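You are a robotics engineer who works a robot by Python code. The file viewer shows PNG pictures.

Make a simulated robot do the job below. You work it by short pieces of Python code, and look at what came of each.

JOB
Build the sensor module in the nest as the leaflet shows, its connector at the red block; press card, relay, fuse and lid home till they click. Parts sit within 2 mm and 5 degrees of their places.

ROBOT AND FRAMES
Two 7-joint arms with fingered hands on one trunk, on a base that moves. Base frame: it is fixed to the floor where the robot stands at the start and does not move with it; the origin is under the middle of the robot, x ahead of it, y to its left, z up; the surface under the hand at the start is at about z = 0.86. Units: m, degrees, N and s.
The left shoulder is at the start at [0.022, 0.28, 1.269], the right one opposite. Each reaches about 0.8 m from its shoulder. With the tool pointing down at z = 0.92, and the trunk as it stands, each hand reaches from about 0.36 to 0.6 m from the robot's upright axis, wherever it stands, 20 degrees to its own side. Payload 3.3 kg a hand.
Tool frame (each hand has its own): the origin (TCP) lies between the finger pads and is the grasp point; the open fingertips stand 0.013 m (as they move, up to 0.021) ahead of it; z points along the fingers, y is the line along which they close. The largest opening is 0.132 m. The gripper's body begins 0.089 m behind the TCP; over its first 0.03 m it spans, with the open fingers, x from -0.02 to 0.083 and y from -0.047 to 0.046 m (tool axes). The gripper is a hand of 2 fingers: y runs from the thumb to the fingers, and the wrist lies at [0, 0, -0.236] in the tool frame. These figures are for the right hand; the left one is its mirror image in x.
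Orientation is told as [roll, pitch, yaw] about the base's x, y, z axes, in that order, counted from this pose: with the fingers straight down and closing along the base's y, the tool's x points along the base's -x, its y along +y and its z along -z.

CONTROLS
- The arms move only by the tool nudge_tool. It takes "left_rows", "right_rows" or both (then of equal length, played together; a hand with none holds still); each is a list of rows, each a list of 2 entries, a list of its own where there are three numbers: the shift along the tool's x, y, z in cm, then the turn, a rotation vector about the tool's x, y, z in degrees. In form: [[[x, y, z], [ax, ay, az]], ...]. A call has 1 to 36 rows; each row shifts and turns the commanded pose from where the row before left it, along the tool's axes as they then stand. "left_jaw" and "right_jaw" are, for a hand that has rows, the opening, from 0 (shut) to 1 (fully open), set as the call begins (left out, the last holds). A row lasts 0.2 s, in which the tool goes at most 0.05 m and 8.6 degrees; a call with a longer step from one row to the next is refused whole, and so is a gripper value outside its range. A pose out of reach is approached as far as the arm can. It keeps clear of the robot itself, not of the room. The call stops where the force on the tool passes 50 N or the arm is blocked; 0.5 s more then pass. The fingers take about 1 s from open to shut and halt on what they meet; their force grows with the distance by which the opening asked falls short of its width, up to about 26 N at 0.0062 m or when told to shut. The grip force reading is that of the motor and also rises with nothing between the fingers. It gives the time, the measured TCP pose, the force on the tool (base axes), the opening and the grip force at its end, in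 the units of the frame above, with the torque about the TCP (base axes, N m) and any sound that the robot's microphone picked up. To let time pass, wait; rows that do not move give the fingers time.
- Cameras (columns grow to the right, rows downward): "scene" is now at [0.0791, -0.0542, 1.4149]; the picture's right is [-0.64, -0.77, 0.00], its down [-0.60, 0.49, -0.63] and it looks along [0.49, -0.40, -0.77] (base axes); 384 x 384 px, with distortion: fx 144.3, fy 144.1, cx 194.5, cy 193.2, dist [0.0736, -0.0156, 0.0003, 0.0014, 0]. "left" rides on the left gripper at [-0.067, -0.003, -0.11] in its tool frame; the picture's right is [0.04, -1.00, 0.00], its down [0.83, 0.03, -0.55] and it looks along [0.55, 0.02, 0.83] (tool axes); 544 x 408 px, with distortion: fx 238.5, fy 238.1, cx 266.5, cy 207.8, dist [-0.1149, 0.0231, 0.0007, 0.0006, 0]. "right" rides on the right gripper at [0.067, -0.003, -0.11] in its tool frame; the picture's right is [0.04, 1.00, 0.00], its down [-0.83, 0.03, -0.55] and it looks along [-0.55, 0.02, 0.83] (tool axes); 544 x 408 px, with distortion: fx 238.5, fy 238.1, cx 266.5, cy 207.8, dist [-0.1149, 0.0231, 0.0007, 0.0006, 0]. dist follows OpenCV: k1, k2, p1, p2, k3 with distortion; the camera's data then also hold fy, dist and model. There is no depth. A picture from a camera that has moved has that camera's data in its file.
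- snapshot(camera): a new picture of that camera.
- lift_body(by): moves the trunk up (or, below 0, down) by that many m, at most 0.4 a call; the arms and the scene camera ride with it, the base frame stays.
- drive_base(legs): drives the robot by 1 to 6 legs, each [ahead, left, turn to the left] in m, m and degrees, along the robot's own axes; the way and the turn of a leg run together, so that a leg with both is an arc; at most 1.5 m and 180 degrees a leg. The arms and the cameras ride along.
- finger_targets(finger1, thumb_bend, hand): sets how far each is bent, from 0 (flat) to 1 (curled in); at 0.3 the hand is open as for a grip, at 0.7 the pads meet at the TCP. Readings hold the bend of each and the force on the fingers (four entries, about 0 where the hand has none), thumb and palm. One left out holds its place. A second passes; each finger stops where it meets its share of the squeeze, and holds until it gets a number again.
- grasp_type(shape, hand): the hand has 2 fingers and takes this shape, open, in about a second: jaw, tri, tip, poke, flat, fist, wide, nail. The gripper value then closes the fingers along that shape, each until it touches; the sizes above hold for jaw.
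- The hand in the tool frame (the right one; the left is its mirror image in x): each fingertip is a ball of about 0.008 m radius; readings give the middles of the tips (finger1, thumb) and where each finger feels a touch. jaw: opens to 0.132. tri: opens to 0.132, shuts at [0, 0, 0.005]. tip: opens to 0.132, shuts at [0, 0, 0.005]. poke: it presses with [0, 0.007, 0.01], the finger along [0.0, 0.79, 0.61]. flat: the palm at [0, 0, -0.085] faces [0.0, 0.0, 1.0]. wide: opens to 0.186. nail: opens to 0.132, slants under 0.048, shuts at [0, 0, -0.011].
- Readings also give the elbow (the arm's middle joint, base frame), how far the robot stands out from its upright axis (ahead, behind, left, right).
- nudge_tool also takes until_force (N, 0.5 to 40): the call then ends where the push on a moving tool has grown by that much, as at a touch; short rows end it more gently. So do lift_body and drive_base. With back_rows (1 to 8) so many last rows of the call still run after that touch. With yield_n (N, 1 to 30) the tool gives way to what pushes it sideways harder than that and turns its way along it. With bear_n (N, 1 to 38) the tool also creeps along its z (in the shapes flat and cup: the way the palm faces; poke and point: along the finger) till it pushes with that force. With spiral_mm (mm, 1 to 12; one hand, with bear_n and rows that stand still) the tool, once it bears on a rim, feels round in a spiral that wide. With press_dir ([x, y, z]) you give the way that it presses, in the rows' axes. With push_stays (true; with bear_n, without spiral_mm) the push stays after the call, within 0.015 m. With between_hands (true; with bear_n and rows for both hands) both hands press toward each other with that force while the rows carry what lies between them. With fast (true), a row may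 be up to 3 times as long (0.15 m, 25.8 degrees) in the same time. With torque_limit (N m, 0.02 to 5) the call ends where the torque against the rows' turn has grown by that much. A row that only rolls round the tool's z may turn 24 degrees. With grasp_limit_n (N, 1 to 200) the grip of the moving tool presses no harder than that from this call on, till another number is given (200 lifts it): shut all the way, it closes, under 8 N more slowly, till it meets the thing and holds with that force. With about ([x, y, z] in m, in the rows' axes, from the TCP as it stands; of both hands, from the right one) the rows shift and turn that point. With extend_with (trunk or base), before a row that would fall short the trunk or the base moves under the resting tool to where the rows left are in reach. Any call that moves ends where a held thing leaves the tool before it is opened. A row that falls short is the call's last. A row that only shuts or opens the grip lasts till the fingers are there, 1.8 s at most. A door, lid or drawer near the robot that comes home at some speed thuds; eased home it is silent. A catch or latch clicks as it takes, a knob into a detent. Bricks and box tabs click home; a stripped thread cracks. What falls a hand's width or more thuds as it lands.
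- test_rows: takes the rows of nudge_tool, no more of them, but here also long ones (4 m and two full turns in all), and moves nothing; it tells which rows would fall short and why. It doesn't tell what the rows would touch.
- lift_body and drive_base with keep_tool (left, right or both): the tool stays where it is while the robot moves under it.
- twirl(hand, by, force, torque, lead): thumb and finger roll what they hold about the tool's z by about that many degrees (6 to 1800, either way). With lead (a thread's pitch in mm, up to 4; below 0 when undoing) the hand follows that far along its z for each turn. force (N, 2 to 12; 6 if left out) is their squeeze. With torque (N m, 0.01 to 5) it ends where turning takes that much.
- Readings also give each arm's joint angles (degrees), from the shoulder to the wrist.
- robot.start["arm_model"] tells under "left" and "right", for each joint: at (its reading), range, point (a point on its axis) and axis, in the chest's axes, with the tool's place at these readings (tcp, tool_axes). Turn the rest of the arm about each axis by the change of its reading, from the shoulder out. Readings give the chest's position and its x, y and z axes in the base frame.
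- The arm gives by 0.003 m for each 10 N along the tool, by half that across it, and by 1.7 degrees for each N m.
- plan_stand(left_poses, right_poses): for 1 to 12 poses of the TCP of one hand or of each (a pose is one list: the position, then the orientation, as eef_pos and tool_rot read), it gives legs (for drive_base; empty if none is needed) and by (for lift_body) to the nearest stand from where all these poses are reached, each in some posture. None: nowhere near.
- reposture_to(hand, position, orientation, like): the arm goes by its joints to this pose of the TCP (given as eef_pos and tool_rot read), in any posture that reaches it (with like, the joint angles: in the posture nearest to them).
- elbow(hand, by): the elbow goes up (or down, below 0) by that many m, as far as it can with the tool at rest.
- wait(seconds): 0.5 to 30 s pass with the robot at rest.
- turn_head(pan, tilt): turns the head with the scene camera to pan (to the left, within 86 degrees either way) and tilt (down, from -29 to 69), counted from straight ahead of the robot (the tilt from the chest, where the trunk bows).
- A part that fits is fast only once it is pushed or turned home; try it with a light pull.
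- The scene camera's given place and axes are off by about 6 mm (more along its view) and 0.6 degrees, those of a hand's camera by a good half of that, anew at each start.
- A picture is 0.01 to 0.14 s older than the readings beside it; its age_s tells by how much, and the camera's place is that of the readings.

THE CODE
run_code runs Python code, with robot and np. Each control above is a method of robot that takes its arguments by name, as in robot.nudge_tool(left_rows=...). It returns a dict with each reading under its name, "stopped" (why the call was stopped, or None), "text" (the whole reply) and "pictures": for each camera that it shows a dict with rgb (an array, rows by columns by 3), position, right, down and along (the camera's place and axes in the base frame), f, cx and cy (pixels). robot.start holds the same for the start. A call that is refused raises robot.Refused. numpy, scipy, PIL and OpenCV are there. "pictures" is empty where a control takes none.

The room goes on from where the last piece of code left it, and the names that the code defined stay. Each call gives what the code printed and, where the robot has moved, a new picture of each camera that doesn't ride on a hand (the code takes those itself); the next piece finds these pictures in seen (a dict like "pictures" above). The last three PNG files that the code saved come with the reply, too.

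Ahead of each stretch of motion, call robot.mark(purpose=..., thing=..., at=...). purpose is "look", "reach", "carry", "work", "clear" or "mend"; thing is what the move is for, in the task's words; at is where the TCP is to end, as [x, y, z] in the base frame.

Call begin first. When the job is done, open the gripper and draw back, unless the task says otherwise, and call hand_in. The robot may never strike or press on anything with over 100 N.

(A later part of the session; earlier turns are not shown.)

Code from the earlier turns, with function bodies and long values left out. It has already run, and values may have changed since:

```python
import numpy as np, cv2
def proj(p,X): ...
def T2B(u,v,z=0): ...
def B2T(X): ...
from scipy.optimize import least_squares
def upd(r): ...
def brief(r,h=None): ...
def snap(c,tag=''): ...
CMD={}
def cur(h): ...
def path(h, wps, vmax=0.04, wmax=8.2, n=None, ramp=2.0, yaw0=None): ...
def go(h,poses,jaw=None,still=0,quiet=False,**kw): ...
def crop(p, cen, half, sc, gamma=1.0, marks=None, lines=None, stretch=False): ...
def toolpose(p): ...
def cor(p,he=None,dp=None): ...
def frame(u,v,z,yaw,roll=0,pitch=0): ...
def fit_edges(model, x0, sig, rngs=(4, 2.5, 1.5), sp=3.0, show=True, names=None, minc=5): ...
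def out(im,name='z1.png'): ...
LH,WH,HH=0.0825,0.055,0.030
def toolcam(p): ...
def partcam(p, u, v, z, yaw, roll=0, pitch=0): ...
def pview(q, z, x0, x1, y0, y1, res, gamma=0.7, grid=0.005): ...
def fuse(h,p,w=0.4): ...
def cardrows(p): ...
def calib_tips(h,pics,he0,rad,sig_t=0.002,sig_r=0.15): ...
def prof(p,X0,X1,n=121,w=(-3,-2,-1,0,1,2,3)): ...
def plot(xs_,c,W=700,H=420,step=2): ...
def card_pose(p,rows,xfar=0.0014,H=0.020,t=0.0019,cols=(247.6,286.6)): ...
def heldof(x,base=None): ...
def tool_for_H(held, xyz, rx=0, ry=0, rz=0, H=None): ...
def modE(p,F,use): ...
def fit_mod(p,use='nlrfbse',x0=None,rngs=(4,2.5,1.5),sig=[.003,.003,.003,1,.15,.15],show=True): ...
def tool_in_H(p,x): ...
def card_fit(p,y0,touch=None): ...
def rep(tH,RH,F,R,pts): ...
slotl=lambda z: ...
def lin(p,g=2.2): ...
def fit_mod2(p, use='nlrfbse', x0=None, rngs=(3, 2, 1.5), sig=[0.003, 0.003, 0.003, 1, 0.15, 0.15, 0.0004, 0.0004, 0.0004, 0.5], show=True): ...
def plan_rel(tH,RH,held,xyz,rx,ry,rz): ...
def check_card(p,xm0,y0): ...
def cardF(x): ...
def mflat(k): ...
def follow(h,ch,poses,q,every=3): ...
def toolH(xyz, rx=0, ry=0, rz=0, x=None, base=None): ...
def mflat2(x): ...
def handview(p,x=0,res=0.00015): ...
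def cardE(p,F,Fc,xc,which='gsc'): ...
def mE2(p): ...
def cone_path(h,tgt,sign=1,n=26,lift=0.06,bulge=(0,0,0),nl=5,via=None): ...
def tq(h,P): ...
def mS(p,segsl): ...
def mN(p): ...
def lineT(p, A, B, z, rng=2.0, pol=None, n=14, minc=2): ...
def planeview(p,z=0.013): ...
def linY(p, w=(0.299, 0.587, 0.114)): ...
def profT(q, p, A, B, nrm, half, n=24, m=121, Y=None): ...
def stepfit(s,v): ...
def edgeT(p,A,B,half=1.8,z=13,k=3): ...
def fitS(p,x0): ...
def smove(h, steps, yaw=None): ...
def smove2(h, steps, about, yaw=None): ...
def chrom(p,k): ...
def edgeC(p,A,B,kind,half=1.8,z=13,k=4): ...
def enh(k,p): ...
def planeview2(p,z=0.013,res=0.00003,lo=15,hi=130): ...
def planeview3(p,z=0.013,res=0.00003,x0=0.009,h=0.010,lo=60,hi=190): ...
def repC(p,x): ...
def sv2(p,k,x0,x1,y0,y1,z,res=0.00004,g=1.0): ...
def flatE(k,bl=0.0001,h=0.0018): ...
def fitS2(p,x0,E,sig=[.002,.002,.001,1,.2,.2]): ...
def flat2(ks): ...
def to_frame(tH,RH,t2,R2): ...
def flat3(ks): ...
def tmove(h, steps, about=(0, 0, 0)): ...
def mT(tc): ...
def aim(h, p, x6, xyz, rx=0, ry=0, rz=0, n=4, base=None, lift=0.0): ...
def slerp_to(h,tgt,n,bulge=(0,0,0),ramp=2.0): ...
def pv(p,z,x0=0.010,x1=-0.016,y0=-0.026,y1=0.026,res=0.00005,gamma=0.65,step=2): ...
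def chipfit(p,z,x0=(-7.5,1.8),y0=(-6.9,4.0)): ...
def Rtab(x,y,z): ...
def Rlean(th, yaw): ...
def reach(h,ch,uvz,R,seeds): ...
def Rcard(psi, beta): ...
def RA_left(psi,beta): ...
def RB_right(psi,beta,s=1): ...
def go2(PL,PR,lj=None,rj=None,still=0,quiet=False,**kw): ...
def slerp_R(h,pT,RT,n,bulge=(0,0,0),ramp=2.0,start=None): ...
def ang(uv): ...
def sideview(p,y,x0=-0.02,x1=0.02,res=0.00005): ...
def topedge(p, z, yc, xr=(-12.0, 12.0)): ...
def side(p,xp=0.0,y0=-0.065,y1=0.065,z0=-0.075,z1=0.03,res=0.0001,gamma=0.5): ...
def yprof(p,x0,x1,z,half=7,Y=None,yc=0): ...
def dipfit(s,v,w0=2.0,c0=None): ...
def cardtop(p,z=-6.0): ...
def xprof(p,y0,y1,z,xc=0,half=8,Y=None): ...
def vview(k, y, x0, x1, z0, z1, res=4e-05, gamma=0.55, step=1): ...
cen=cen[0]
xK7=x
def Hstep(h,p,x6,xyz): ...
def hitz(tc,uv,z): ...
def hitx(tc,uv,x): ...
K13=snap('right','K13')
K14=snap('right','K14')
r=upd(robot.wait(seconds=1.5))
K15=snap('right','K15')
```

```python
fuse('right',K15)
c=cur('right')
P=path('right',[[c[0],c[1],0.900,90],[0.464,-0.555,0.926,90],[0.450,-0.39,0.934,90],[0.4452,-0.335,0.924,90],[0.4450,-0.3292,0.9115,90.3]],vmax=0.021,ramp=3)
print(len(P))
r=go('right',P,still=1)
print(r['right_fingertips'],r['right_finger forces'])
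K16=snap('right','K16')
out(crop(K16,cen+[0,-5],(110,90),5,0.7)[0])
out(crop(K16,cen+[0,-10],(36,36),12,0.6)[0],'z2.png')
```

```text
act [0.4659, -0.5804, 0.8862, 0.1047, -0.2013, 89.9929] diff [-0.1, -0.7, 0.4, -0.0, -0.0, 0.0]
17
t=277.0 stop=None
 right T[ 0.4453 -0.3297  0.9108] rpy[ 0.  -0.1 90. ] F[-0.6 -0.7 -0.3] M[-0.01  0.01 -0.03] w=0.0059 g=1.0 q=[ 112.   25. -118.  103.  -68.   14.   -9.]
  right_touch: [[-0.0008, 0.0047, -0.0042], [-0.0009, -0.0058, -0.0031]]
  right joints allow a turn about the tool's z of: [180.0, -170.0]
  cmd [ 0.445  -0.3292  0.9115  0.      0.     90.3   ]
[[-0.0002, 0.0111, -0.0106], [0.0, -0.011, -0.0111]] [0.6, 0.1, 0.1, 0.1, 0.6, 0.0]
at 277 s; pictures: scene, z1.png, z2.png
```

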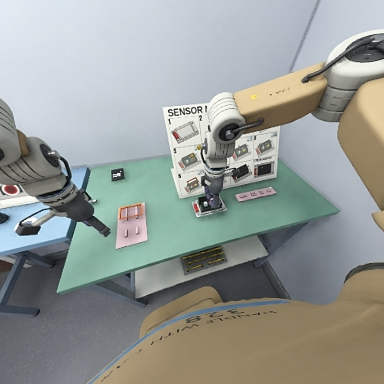

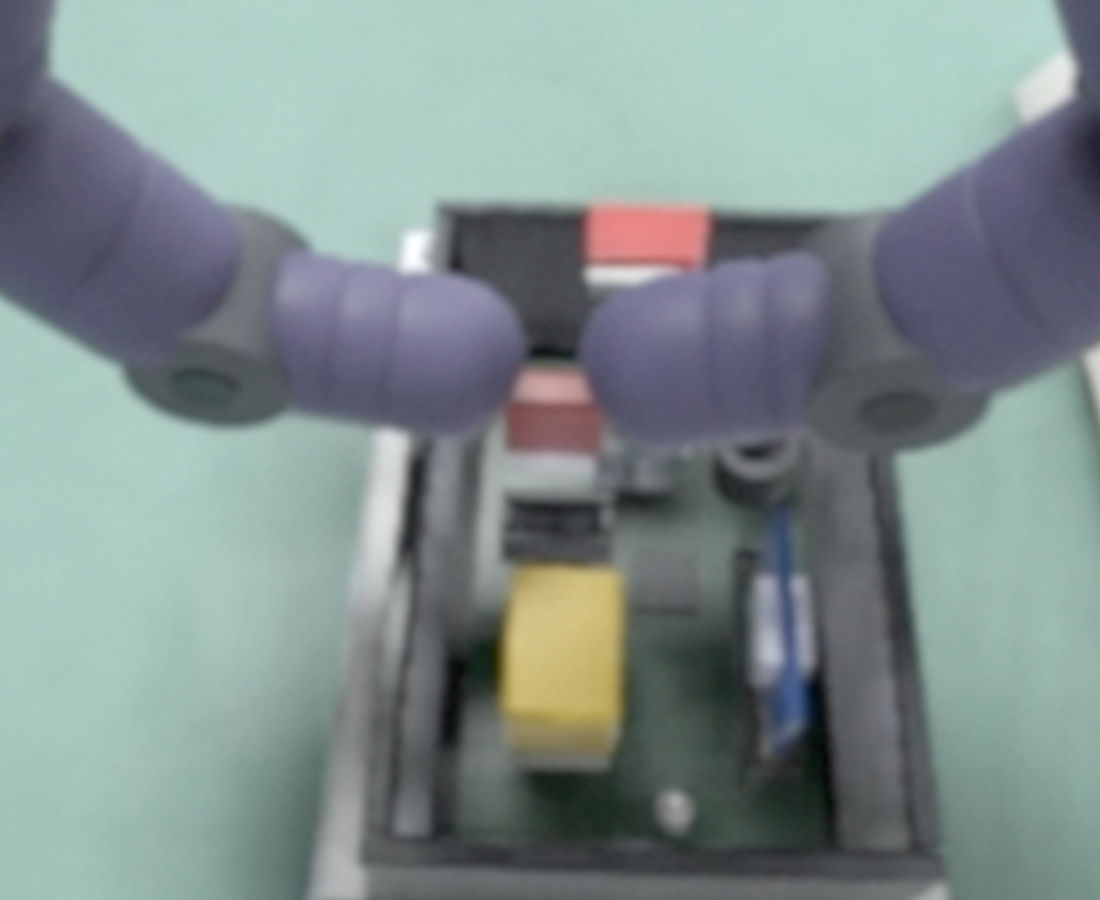

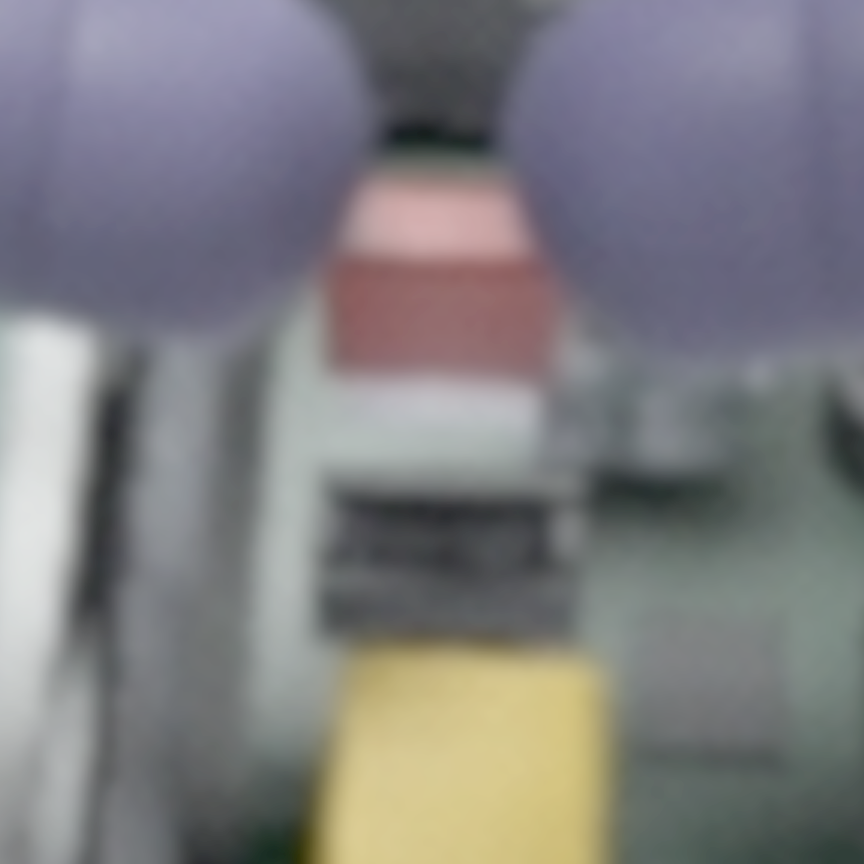

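```python
print(LH,WH)
def fitH(p,segs,x0,rngs=(2.5,1.5,1.2),sig=[.003,.003,.003,1,.08,.08],minc=2):
    def m(x):
        F=frame(*x[:6]);return [(p,F(np.array(A)/1000),F(np.array(B)/1000)) for A,B in segs]
    x=fit_edges(m,list(x0[:4])+[0,0],sig,rngs=rngs,names='u v z yaw roll pitch'.split(),minc=minc)
    return x,partcam(p,*x[:6]),m
a_,b_=LH*500,WH*500
segs90=[([-5,b_,0],[-a_,b_,0]),([-5,-b_,0],[-a_,-b_,0]),([-a_,-b_,0],[-a_,b_,0]),([a_,b_,0],[a_,9,0]),([a_,-9,0],[a_,-22,0])]
x,k,m=fitH(K16,segs90,xK7);xK16=x;kK16=k
tH,RH=tool_in_H(K16,x);print(tH*1000)
L=[proj(cor(K16),np.linspace(e[1],e[2],8)) for e in m(x)]
out(crop(K16,cen+[0,-15],(110,90),5,0.7,lines=L)[0])
out(pview(k,-0.016,-0.008,0.016,0.000,0.022,0.00003,0.6,0.002),'z2.png')
print(B2T(toolpose(K16)[0]),B2T(K16['tcp']))
```

```text
0.0825 0.055
fit u=0.4568(0.0001) v=-0.3324(0.0001) z=0.9007(0.0002) yaw=90.3136(0.1807) roll=0.0317(0.1638) pitch=-1.5392(0.2275) medres 0.15 n=90
[ 3.50721536 12.55931793 11.21210651]
[ 0.44421557 -0.32931181  0.91196767] [ 0.44530098 -0.32968913  0.9108    ]
at 277 s; pictures: z1.png, z2.png
```

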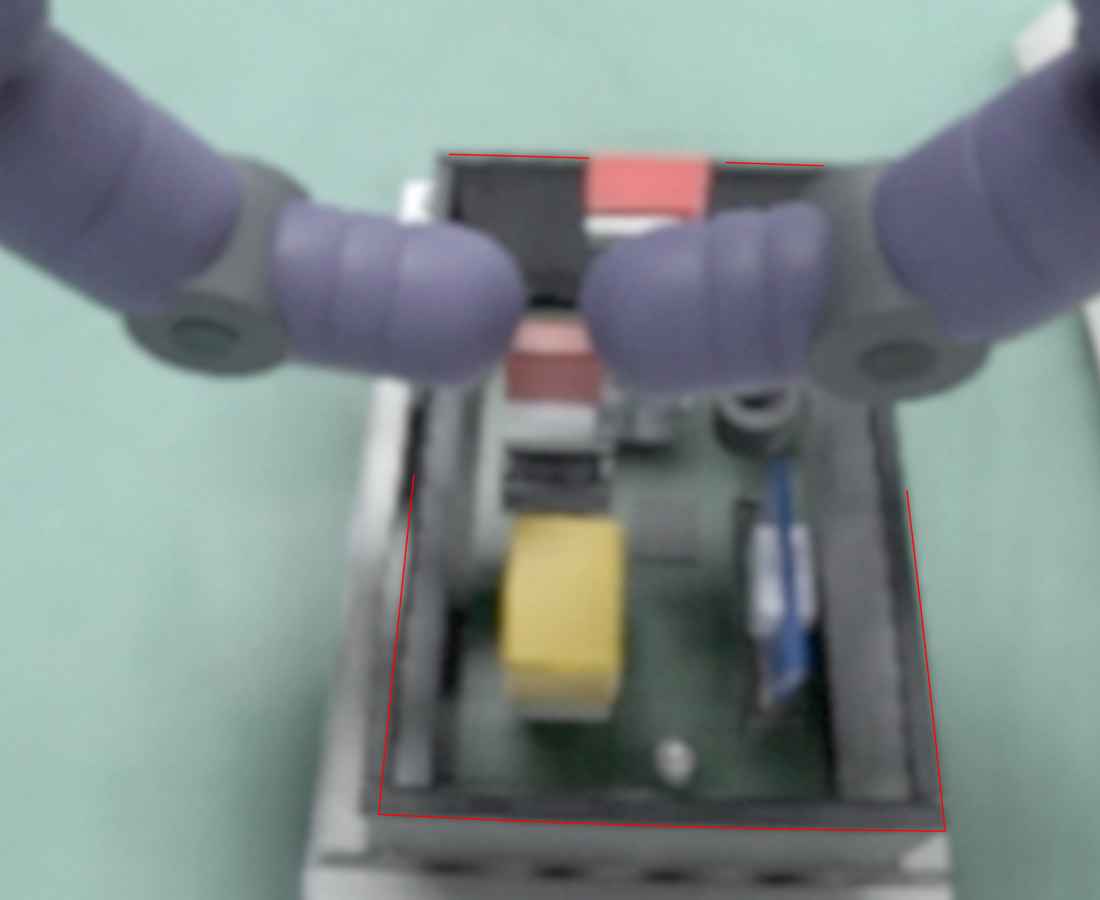

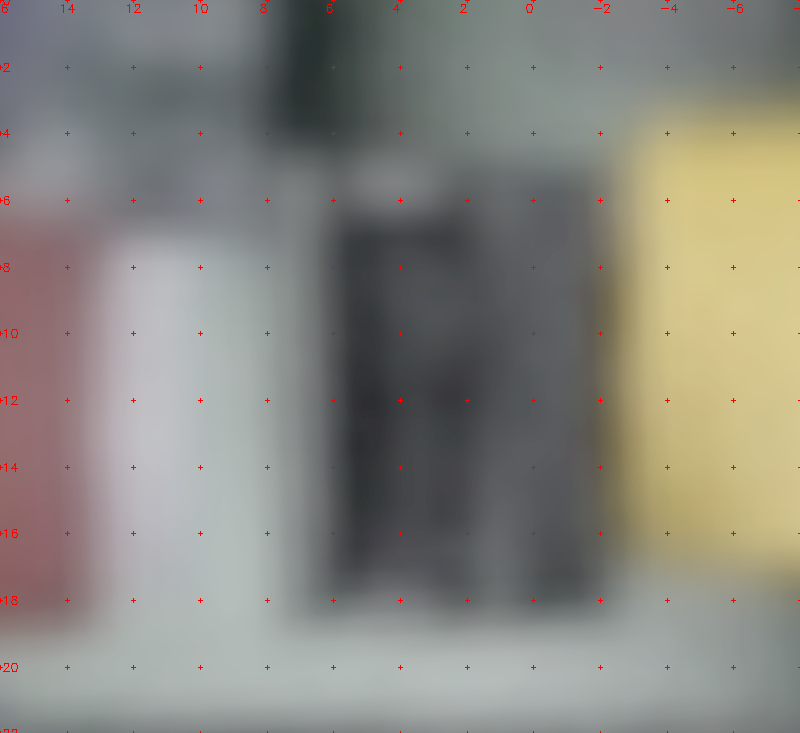

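```python
im,f=crop(K16,cen+[0,-15],(110,90),5,0.7)
pts=[((362,812),[-a_,b_,0]),((946,831),[-a_,-b_,0]),((438,153),[a_,b_,0]),((825,165),None)]
q=cor(K16)
def res(x):
    F=frame(*x,0,0);return np.concatenate([proj(q,F(np.array(X)/1000))[0]-np.array(f(*uv)) for uv,X in pts if X is not None])
so=least_squares(res,xK7[:4],x_scale=[.001,.001,.001,1]);print(so.x,so.fun.round(2))
segs90=[([-25,b_,0],[-a_,b_,0]),([a_,b_,0],[30,b_,0]),([-5,-b_,0],[-a_,-b_,0]),([-a_,-b_,0],[-a_,b_,0]),([a_,b_,0],[a_,9,0]),([a_,-9,0],[a_,-22,0])]
x,k,m=fitH(K16,segs90,so.x,rngs=(1.3,1.0,1.0));xK16=x;kK16=k
tH,RH=tool_in_H(K16,x);print(tH*1000)
L=[proj(cor(K16),np.linspace(e[1],e[2],8)) for e in m(x)]
out(crop(K16,cen+[0,-15],(75,80),7,0.7,lines=L,stretch=True)[0])
out(pview(k,-0.016,-0.008,0.016,0.000,0.022,0.00003,0.6,0.002),'z2.png')
```

```text
[ 0.45571177 -0.3330569   0.90287917 90.4237383 ] [-0.09 -0.35  0.24  0.16 -0.19  0.26]
fit u=0.4554(0.0001) v=-0.3335(0.0001) z=0.9040(0.0002) yaw=90.3480(0.1359) roll=0.0279(0.1596) pitch=1.4238(0.2329) medres 0.13 n=91
[ 4.01112781 11.12418814  8.06874997]
at 277 s; pictures: z1.png, z2.png
```

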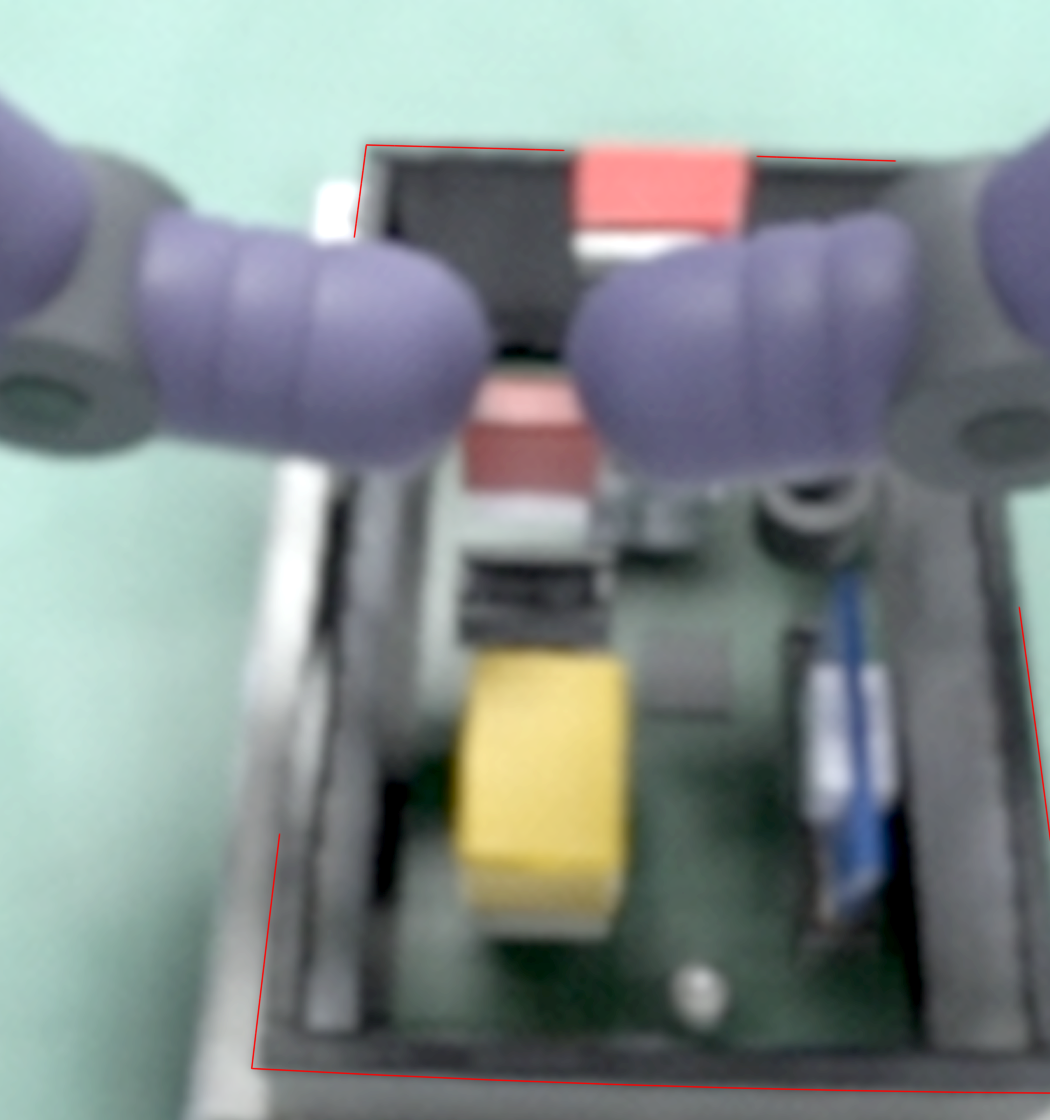

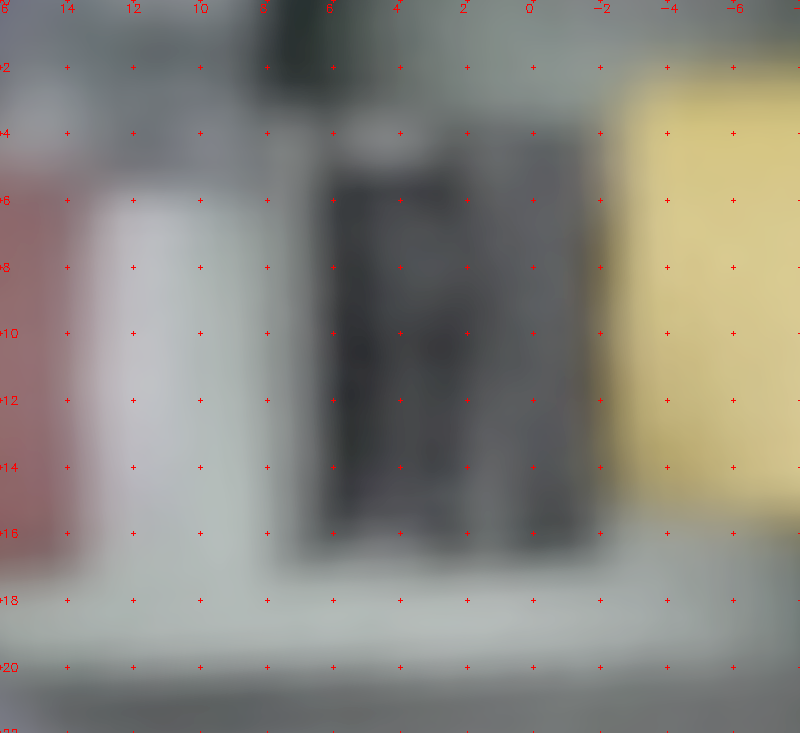

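```python
F=frame(*xK16[:6]);uvs=proj(cor(K16),[F(np.array(q)/1000) for q in ([4.25,10.3,-16],[6.3,10.3,-16],[2.2,10.3,-16],[4.25,3.5,-16],[4.25,17,-16])])
tc=toolcam(K16)
for z in (0.022,0.023,0.024,0.025,0.026): print(z,[(hitz(tc,uv,z)[:2]*1000).round(1).tolist() for uv in uvs])
out(np.hstack([pv(p,-0.0053,x0=0.018,x1=-0.004,y0=-0.011,y1=0.011,res=0.00004) for p in (K15,K16)]))
for p in (K15,K16):
    s,v=xprof(p,-2,2,-6,xc=2.5,half=2.2);print(stepfit(s-2.5,v)[0]+2.5,end=' ')
    s,v=xprof(p,-2,2,-6,xc=8.4,half=1.5);print(stepfit(s-8.4,v)[0]+8.4)
s,v=xprof(K16,-3,2,-5.3,xc=11,half=6)
print(np.c_[s,v][::4].round(3).tolist())
```

```text
0.022 [[1.4, -0.9], [-0.6, -0.9], [3.4, -0.9], [1.4, -7.6], [1.4, 5.7]]
0.023 [[0.9, -0.8], [-1.1, -0.8], [2.9, -0.9], [0.9, -7.6], [0.9, 5.8]]
0.024 [[0.4, -0.8], [-1.6, -0.8], [2.4, -0.8], [0.4, -7.6], [0.4, 5.9]]
0.025 [[-0.1, -0.8], [-2.1, -0.8], [2.0, -0.8], [-0.1, -7.7], [-0.1, 5.9]]
0.026 [[-0.6, -0.8], [-2.6, -0.8], [1.5, -0.8], [-0.6, -7.7], [-0.5, 6.0]]
2.2031604833881713 8.240083201544202
2.128996341954541 8.470780402129495
[[5.0, 0.061], [5.4, 0.062], [5.8, 0.063], [6.2, 0.065], [6.6, 0.066], [7.0, 0.072], [7.4, 0.095], [7.8, 0.151], [8.2, 0.228], [8.6, 0.299], [9.0, 0.338], [9.4, 0.344], [9.8, 0.332], [10.2, 0.311], [10.6, 0.294], [11.0, 0.281], [11.4, 0.252], [11.8, 0.198], [12.2, 0.139], [12.6, 0.093], [13.0, 0.049], [13.4, 0.017], [13.8, 0.004], [14.2, 0.003], [14.6, 0.006], [15.0, 0.009], [15.4, 0.01], [15.8, 0.009], [16.2, 0.009], [16.6, 0.012], [17.0, 0.018]]
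at 277 s; pictures: z1.png
```

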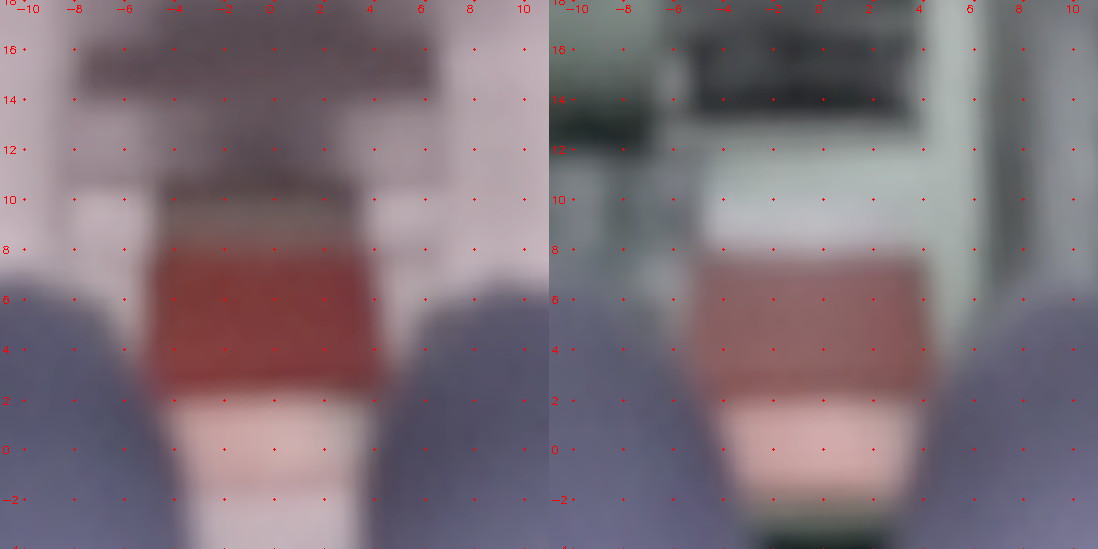

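```python
im,f=crop(K16,cen+[0,-5],(110,90),5,0.7)
for xx in (0.008,0.0095,0.011):
    print(xx,[(hitx(tc,f(*q),xx)[1:]*1000).round(1).tolist() for q in ((897,410),(897,450),(988,405),(806,410),(205,383),(215,425),(123,370),(290,395))])
print([(hitx(tc,f(*q),0.0)[1:]*1000).round(1).tolist() for q in ((660,350),(820,325),(450,345),(280,325))])
```

```text
0.008 [[-32.4, -15.7], [-34.2, -8.4], [-40.6, -17.1], [-24.0, -15.2], [31.8, -16.1], [32.7, -8.4], [39.2, -17.8], [24.1, -14.6]]
0.0095 [[-31.7, -18.1], [-33.4, -10.9], [-39.6, -19.5], [-23.5, -17.6], [30.9, -18.5], [31.8, -11.0], [38.2, -20.2], [23.4, -17.0]]
0.011 [[-30.9, -20.5], [-32.6, -13.5], [-38.6, -21.8], [-23.0, -20.0], [30.0, -20.9], [30.9, -13.6], [37.1, -22.5], [22.7, -19.4]]
[[-10.8, -12.5], [-25.6, -17.6], [9.9, -12.1], [26.4, -14.6]]
at 277 s; pictures: none, as the robot has not moved
```

```python
fuse('right',K16)
r=go('right',tmove('right',[[0.1,-0.1,1.5,-1.2,0,0],[0.2,-0.3,5,-3.5,0,0],[0.3,-0.4,8.3,-5.4,0,0],[0.3,-0.4,9.5,-6,0,0]],about=(0,-0.0004,0.012)),still=1)
print(r['right_fingertips'],r['right_finger forces'])
K17=snap('right','K17')
x,k,m=fitH(K17,segs90,xK16,rngs=(2.0,1.2,1.0),sig=[.003,.003,.003,1,.02,.02]);xK17=x
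tH,RH=tool_in_H(K17,x);print(tH*1000,'tip',(tH+RH@[0.0001,-0.0004,0.012])*1000)
L=[proj(cor(K17),np.linspace(e[1],e[2],8)) for e in m(x)]
out(crop(K17,cen+[0,-15],(85,90),6,0.7,lines=L,stretch=True)[0])
out(crop(K17,cen+[0,-10],(30,26),16,0.6)[0],'z2.png')
```

```text
act [0.4449, -0.3294, 0.9114, 0.0094, -0.0468, 90.1506] diff [-0.1, -0.2, -0.1, 0.0, -0.0, -0.1]
t=278.1 stop=None
 right T[ 0.4466 -0.3304  0.9025] rpy[ 6.2  0.1 90.3] F[-0.6 -0.1 -0.7] M[0.01 0.   0.01] w=0.0059 g=1.7 q=[ 110.   22. -119.   93.  -69.   22.  -16.]
  right_touch: [[0.0007, 0.0055, -0.0039], [0.0002, -0.006, -0.0041]]
  right joints allow a turn about the tool's z of: [190.0, -160.0]
  cmd [ 0.4465 -0.3297  0.9019  6.0094 -0.0468 90.1506]
[[-0.0002, 0.0111, -0.0106], [0.0, -0.011, -0.0111]] [0.6, 0.1, 0.0, 0.0, 0.6, 0.0]
fit u=0.4555(0.0001) v=-0.3327(0.0001) z=0.9039(0.0001) yaw=90.5114(0.1257) roll=0.0022(0.0400) pitch=0.0084(0.0417) medres 0.13 n=83
[ 3.52222942  9.19268219 -1.19246284] tip [  3.41720285  10.06590943 -13.16728825]
at 278 s; pictures: scene, z1.png, z2.png
```

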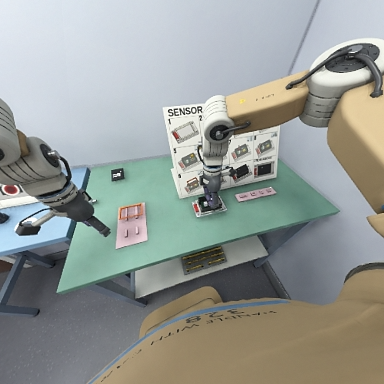

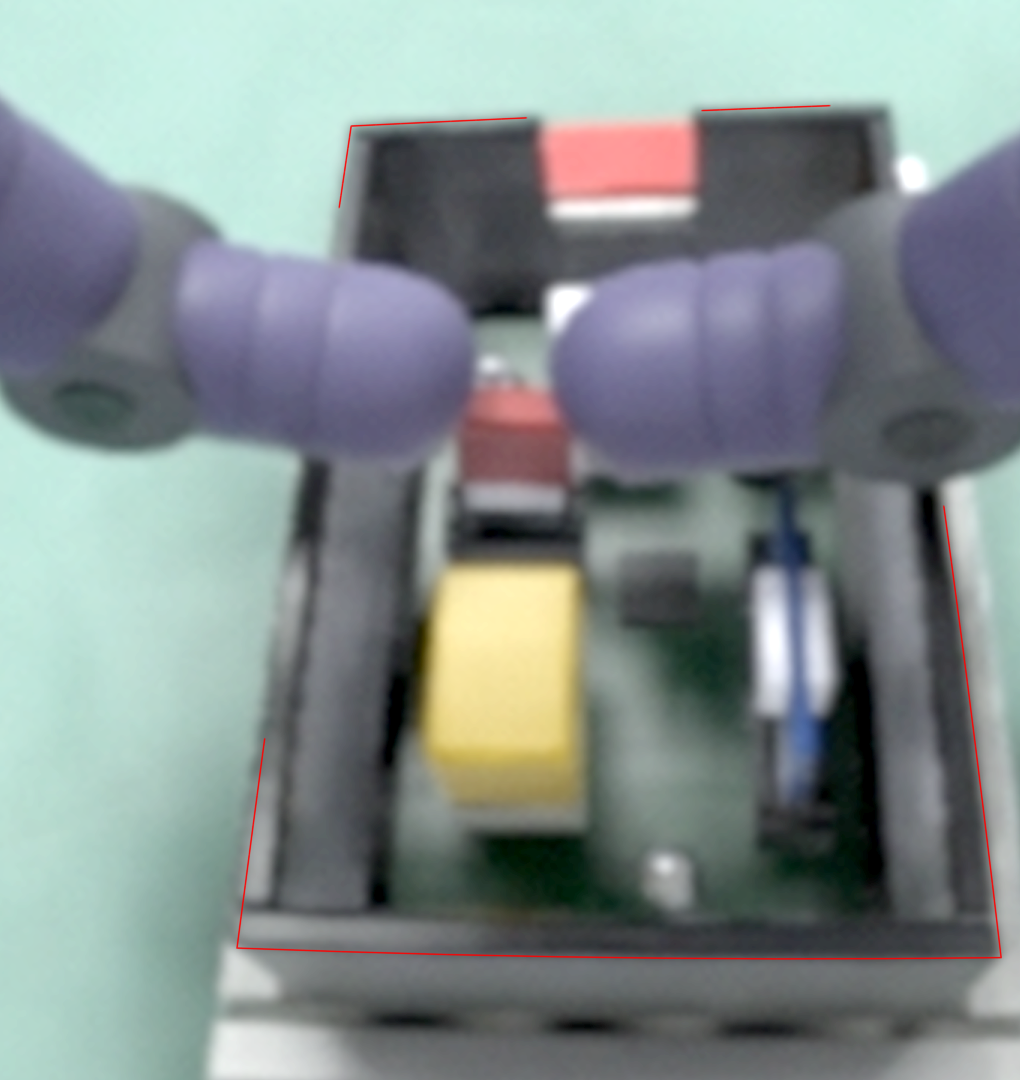

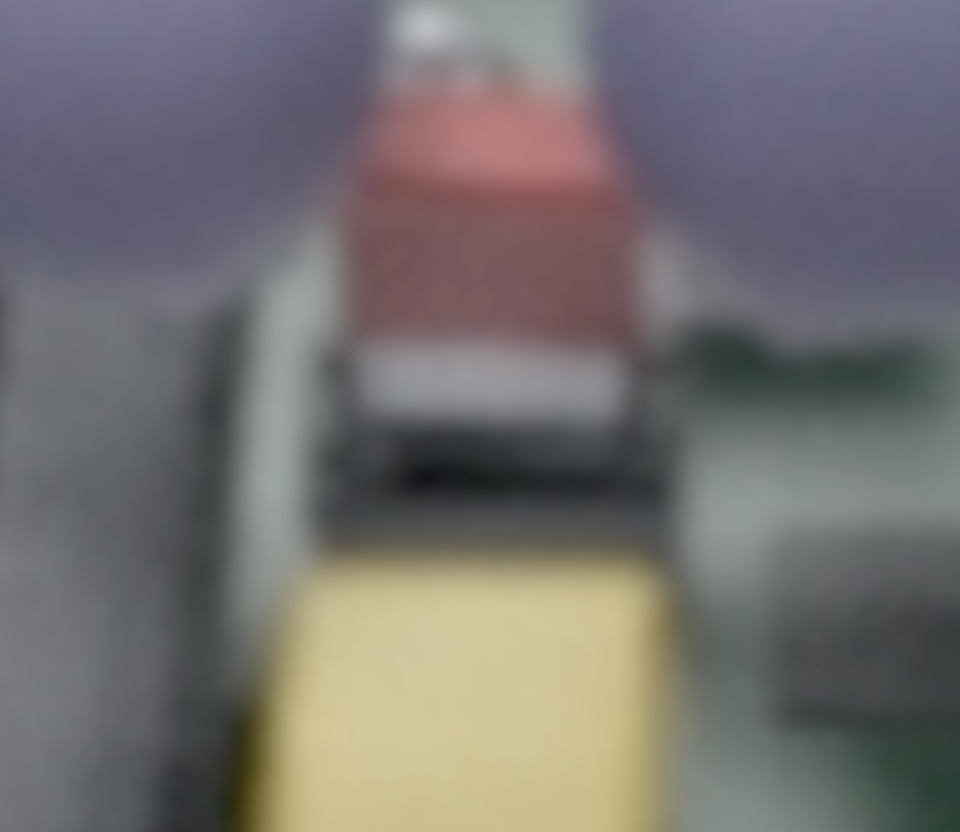

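```python
x16,k16,_=fitH(K16,segs90,xK16,rngs=(1.5,1.2,1.0),sig=[.003,.003,.003,1,.005,.005]);print(tool_in_H(K16,x16)[0]*1000)
out(np.hstack([pview(k16,-0.016,-0.004,0.012,0.001,0.020,0.00003,0.55,0.002),pview(k,-0.016,-0.004,0.012,0.001,0.020,0.00003,0.55,0.002)]))
for kk,p in ((k16,K16),(k,K17)):
    s,v=profT(kk,p,np.array([4,7,-16])/1000,np.array([4,13.5,-16])/1000,[1,0,0],0.007,m=36)
    print(np.c_[s*1000+4,v**(1/2.2)*255].round(1).tolist())
    s,v=profT(kk,p,np.array([4,15.8,-16])/1000,np.array([4,16.6,-16])/1000,[1,0,0],0.007,m=36)
    print(np.c_[s*1000+4,v**(1/2.2)*255].round(1).tolist())
```

```text
fit u=0.4560(0.0001) v=-0.3330(0.0001) z=0.9024(0.0002) yaw=90.4104(0.1732) roll=0.0002(0.0100) pitch=0.0002(0.0100) medres 0.13 n=77
[ 3.74034723 11.73717904  9.54534057]
[[-3.0, 117.9], [-2.6, 91.6], [-2.2, 66.9], [-1.8, 52.1], [-1.4, 47.9], [-1.0, 48.5], [-0.6, 48.3], [-0.2, 47.2], [0.2, 45.6], [0.6, 43.9], [1.0, 41.8], [1.4, 38.5], [1.8, 34.3], [2.2, 30.9], [2.6, 30.1], [3.0, 31.2], [3.4, 32.2], [3.8, 31.6], [4.2, 28.8], [4.6, 24.8], [5.0, 20.4], [5.4, 18.2], [5.8, 27.1], [6.2, 44.0], [6.6, 62.7], [7.0, 80.2], [7.4, 93.6], [7.8, 104.9], [8.2, 117.0], [8.6, 127.8], [9.0, 134.8], [9.4, 139.2], [9.8, 142.4], [10.2, 146.6], [10.6, 151.5], [11.0, 155.3]]
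[[-3.0, 95.6], [-2.6, 82.6], [-2.2, 68.0], [-1.8, 54.3], [-1.4, 43.6], [-1.0, 37.5], [-0.6, 36.0], [-0.2, 38.2], [0.2, 44.0], [0.6, 51.4], [1.0, 57.2], [1.4, 58.4], [1.8, 52.6], [2.2, 44.1], [2.6, 39.3], [3.0, 40.0], [3.4, 43.1], [3.8, 44.8], [4.2, 44.9], [4.6, 44.1], [5.0, 40.7], [5.4, 35.9], [5.8, 36.8], [6.2, 47.6], [6.6, 64.8], [7.0, 83.0], [7.4, 100.2], [7.8, 117.7], [8.2, 134.1], [8.6, 145.1], [9.0, 150.3], [9.4, 151.4], [9.8, 150.3], [10.2, 148.3], [10.6, 146.1], [11.0, 144.2]]
[[-3.0, 146.0], [-2.6, 125.4], [-2.2, 100.2], [-1.8, 74.6], [-1.4, 55.6], [-1.0, 45.2], [-0.6, 40.4], [-0.2, 34.9], [0.2, 27.5], [0.6, 19.0], [1.0, 11.6], [1.4, 9.6], [1.8, 13.4], [2.2, 18.4], [2.6, 22.2], [3.0, 25.2], [3.4, 36.1], [3.8, 54.3], [4.2, 74.7], [4.6, 91.7], [5.0, 101.1], [5.4, 104.4], [5.8, 103.5], [6.2, 97.9], [6.6, 88.0], [7.0, 75.1], [7.4, 62.4], [7.8, 54.8], [8.2, 52.3], [8.6, 52.4], [9.0, 52.5], [9.4, 52.1], [9.8, 51.8], [10.2, 51.9], [10.6, 52.3], [11.0, 52.7]]
[[-3.0, 132.2], [-2.6, 116.8], [-2.2, 97.9], [-1.8, 78.1], [-1.4, 61.3], [-1.0, 49.6], [-0.6, 42.9], [-0.2, 37.6], [0.2, 34.4], [0.6, 35.2], [1.0, 37.1], [1.4, 37.2], [1.8, 34.0], [2.2, 31.6], [2.6, 33.9], [3.0, 39.5], [3.4, 45.3], [3.8, 49.4], [4.2, 51.6], [4.6, 52.1], [5.0, 51.2], [5.4, 49.0], [5.8, 46.0], [6.2, 45.9], [6.6, 50.8], [7.0, 57.8], [7.4, 64.2], [7.8, 68.4], [8.2, 70.9], [8.6, 72.0], [9.0, 71.7], [9.4, 70.0], [9.8, 68.4], [10.2, 67.0], [10.6, 65.2], [11.0, 63.0]]
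at 278 s; pictures: z1.png
```

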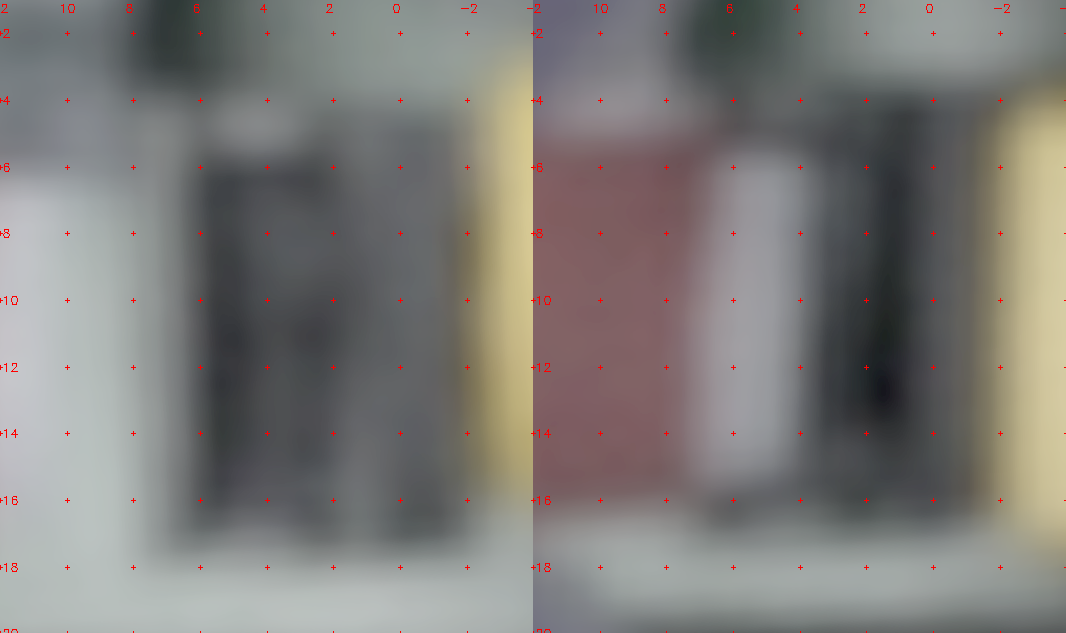

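```python
fuse('right',K17)
def Hrel(h,p,x6,d):
    tH,RH=tool_in_H(p,x6);p0,Rr=CMD[h]
    return (p0+Rr@(RH.T@(np.array(d)/1000)),Rr)
r=go('right',[Hrel('right',K17,xK17,d) for d in ([0.5,0.1,-0.6],[0.7,0.1,-1.5],[0.7,0.1,-2.1])],still=1)
print(r['right_fingertips'],r['right_finger forces'])
K18=snap('right','K18')
x,k,m=fitH(K18,segs90,xK17,rngs=(2.0,1.2,1.0),sig=[.003,.003,.003,1,.02,.02]);xK18=x
tH,RH=tool_in_H(K18,x);print(tH*1000,'tip',(tH+RH@[0.0001,-0.0004,0.012])*1000)
out(pview(k,-0.016,-0.004,0.014,0.001,0.020,0.00003,0.55,0.002))
out(crop(K18,cen+[0,-10],(30,26),16,0.6)[0],'z2.png')
```

```text
act [0.4465, -0.3297, 0.9023, 6.0882, 0.0224, 90.2858] diff [-0.0, -0.1, 0.4, 0.1, 0.1, 0.1]
t=279.2 stop=None
 right T[ 0.4476 -0.3283  0.9007] rpy[ 6.1  0.1 90.3] F[-0.5 -0.4  2.7] M[-0.   -0.09 -0.01] w=0.0054 g=1.7 q=[ 110.   22. -119.   93.  -69.   21.  -16.]
  right_touch: [[-0.0001, 0.0052, -0.0038], [0.0002, -0.0341, -0.0088]]
  right joints allow a turn about the tool's z of: [190.0, -160.0]
  cmd [ 0.4464 -0.329   0.9002  6.0882  0.0224 90.2858]
[[-0.0002, 0.0111, -0.0106], [-0.0002, -0.0109, -0.012]] [1.3, 0.0, 0.0, 0.0, 3.9, 0.1]
fit u=0.4553(0.0001) v=-0.3331(0.0001) z=0.9029(0.0002) yaw=90.4057(0.1433) roll=0.0031(0.0402) pitch=0.0118(0.0446) medres 0.16 n=77
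[ 4.1264335   9.21835341 -2.52014237] tip [  4.0014582   10.04666179 -14.49796715]
at 279 s; pictures: scene, z1.png, z2.png
```

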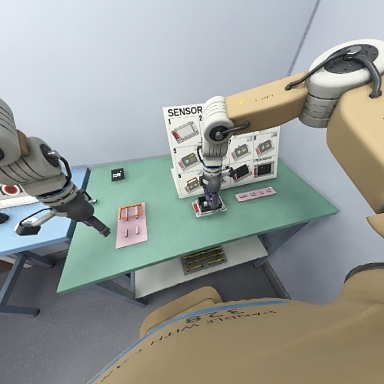

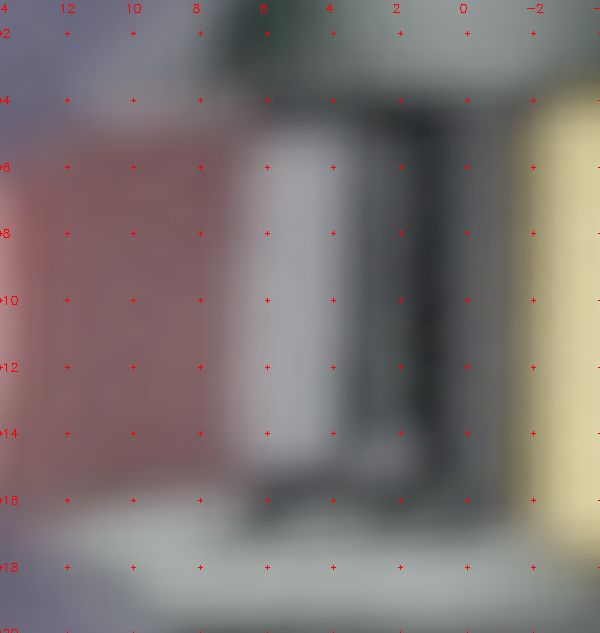

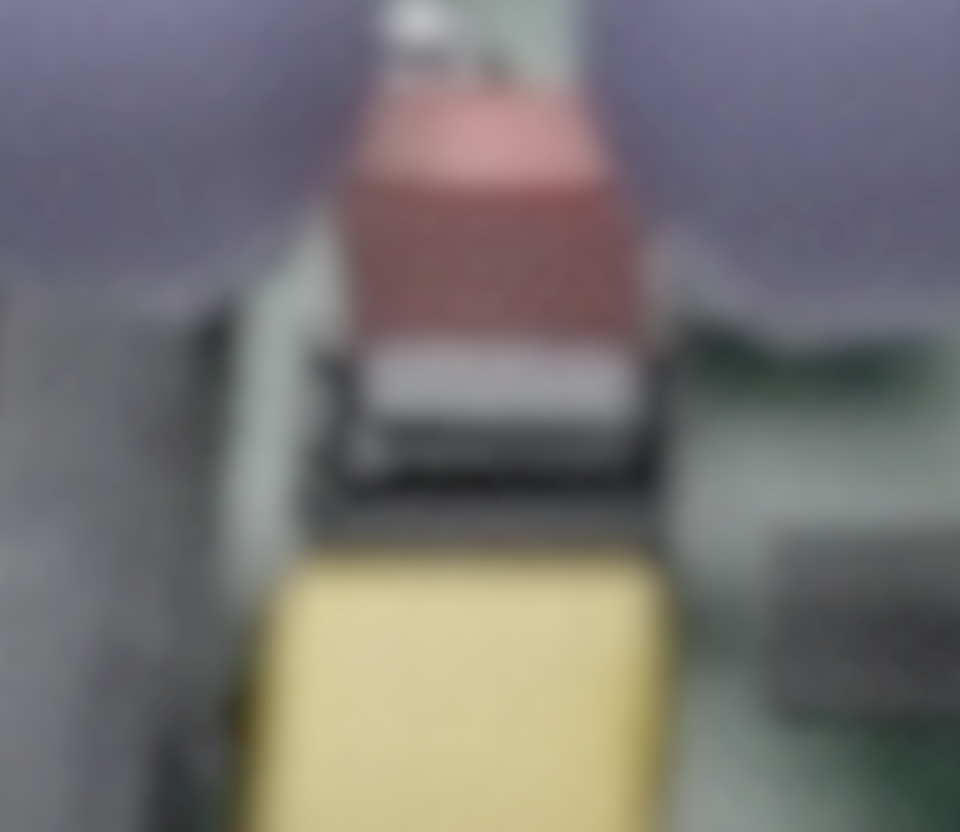

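```python
r=go('right',[Hrel('right',K18,xK18,d) for d in ([-0.1,0,0.8],[-0.6,0.1,1.1],[-0.9,0.2,1.0],[-0.9,0.2,0.6])],still=1)
print(r['right_fingertips'],r['right_finger forces'])
K19=snap('right','K19')
x,k,m=fitH(K19,segs90,xK18,rngs=(2.0,1.2,1.0),sig=[.003,.003,.003,1,.02,.02]);xK19=x
tH,RH=tool_in_H(K19,x);print(tH*1000,'tip',(tH+RH@[0.0001,-0.0004,0.012])*1000)
out(pview(k,-0.016,-0.004,0.014,0.001,0.020,0.00003,0.55,0.002))
out(crop(K19,cen+[0,-10],(30,26),16,0.6)[0],'z2.png')
```

```text
t=280.3 stop=None
 right T[ 0.4472 -0.328   0.9008] rpy[ 6.1  0.1 90.3] F[ 0.  -0.1  1.7] M[-0.01 -0.07 -0.01] w=0.0053 g=0.9 q=[ 110.   22. -119.   93.  -69.   21.  -15.]
  right_touch: [[0.0008, 0.0042, -0.0044], [0.0, -0.0339, -0.008]]
  right joints allow a turn about the tool's z of: [190.0, -160.0]
  cmd [ 0.4462 -0.33    0.9008  6.0882  0.0224 90.2858]
[[-0.0002, 0.0111, -0.0106], [-0.0002, -0.0115, -0.0114]] [1.1, 0.0, 0.1, 0.0, 2.8, 0.0]
fit u=0.4552(0.0001) v=-0.3331(0.0001) z=0.9029(0.0001) yaw=90.4165(0.1247) roll=0.0028(0.0402) pitch=0.0126(0.0451) medres 0.16 n=86
[ 4.40036932  9.55845512 -2.48016565] tip [  4.27823764  10.39199123 -14.4576571 ]
at 280 s; pictures: scene, z1.png, z2.png
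```

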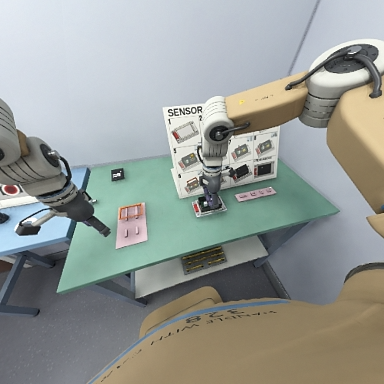

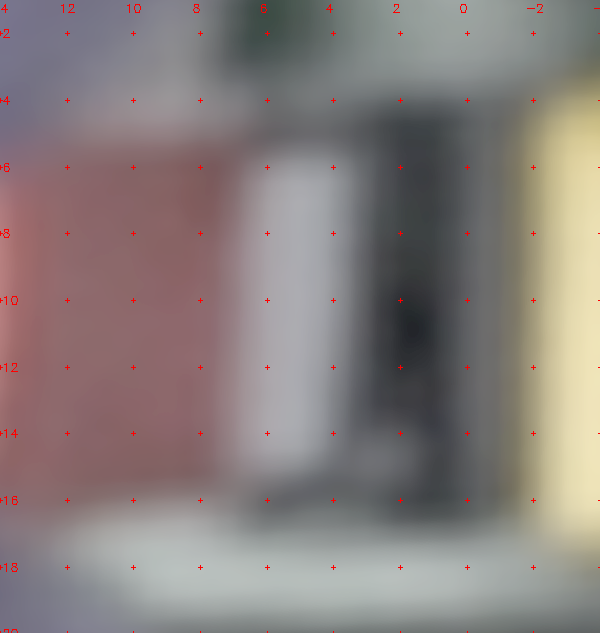

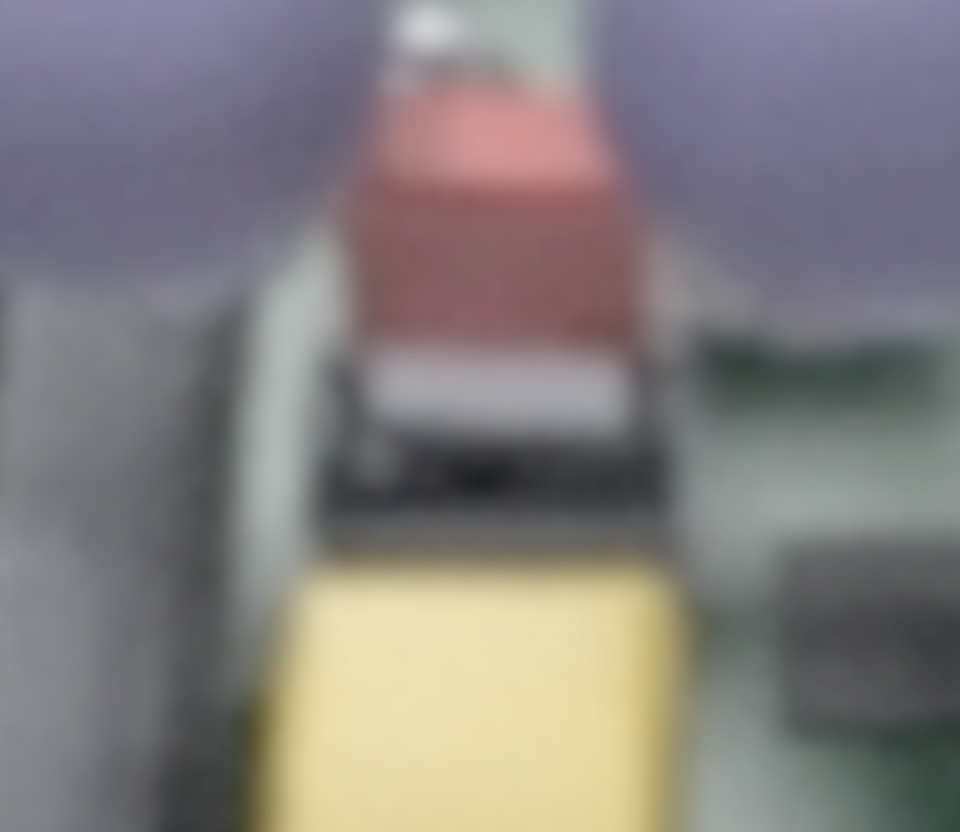

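```python
robot.mark(purpose='work',thing='fuse',at=list(T2B(0.4545,-0.3293,0.899)))
r=go('right',[],jaw=0.085,grasp_limit_n=9,still=3)
print(r['right_fingertips'],r['right_finger forces'])
K20=snap('right','K20')
x,k,m=fitH(K20,segs90,xK19,rngs=(2.0,1.2,1.0),sig=[.003,.003,.003,1,.02,.02]);xK20=x
tH,RH=tool_in_H(K20,x);print(tH*1000)
out(pview(k,-0.004,-0.004,0.014,0.001,0.020,0.00003,0.55,0.002))
out(crop(K20,cen+[0,-10],(30,26),16,0.6)[0],'z2.png')
```

```text
t=281.6 stop=None
 right T[ 0.4476 -0.3299  0.9016] rpy[ 6.1  0.1 90.3] F[-0.7  1.   1.7] M[ 0.01 -0.04  0.03] w=0.0100 g=0.0 q=[ 110.   22. -119.   94.  -69.   21.  -15.]
  left_mean force: [-0.05, -0.04, 0.09]
  right_mean force: [0.05, -0.08, 1.46]
  right_touch: [None, [0.0001, -0.036, -0.0073]]
  right joints allow a turn about the tool's z of: [190.0, -160.0]
  cmd [ 0.4462 -0.33    0.9008  6.0882  0.0224 90.2858]
[[-0.0003, 0.0133, -0.0103], [-0.0001, -0.0136, -0.012]] [0.1, 0.1, 0.0, 0.1, 2.1, 0.1]
fit u=0.4552(0.0001) v=-0.3332(0.0001) z=0.9029(0.0002) yaw=90.4760(0.1223) roll=0.0013(0.0399) pitch=0.0190(0.0538) medres 0.15 n=85
[ 4.11339854  9.65321792 -2.48093309]
at 282 s; pictures: scene, z1.png, z2.png
```

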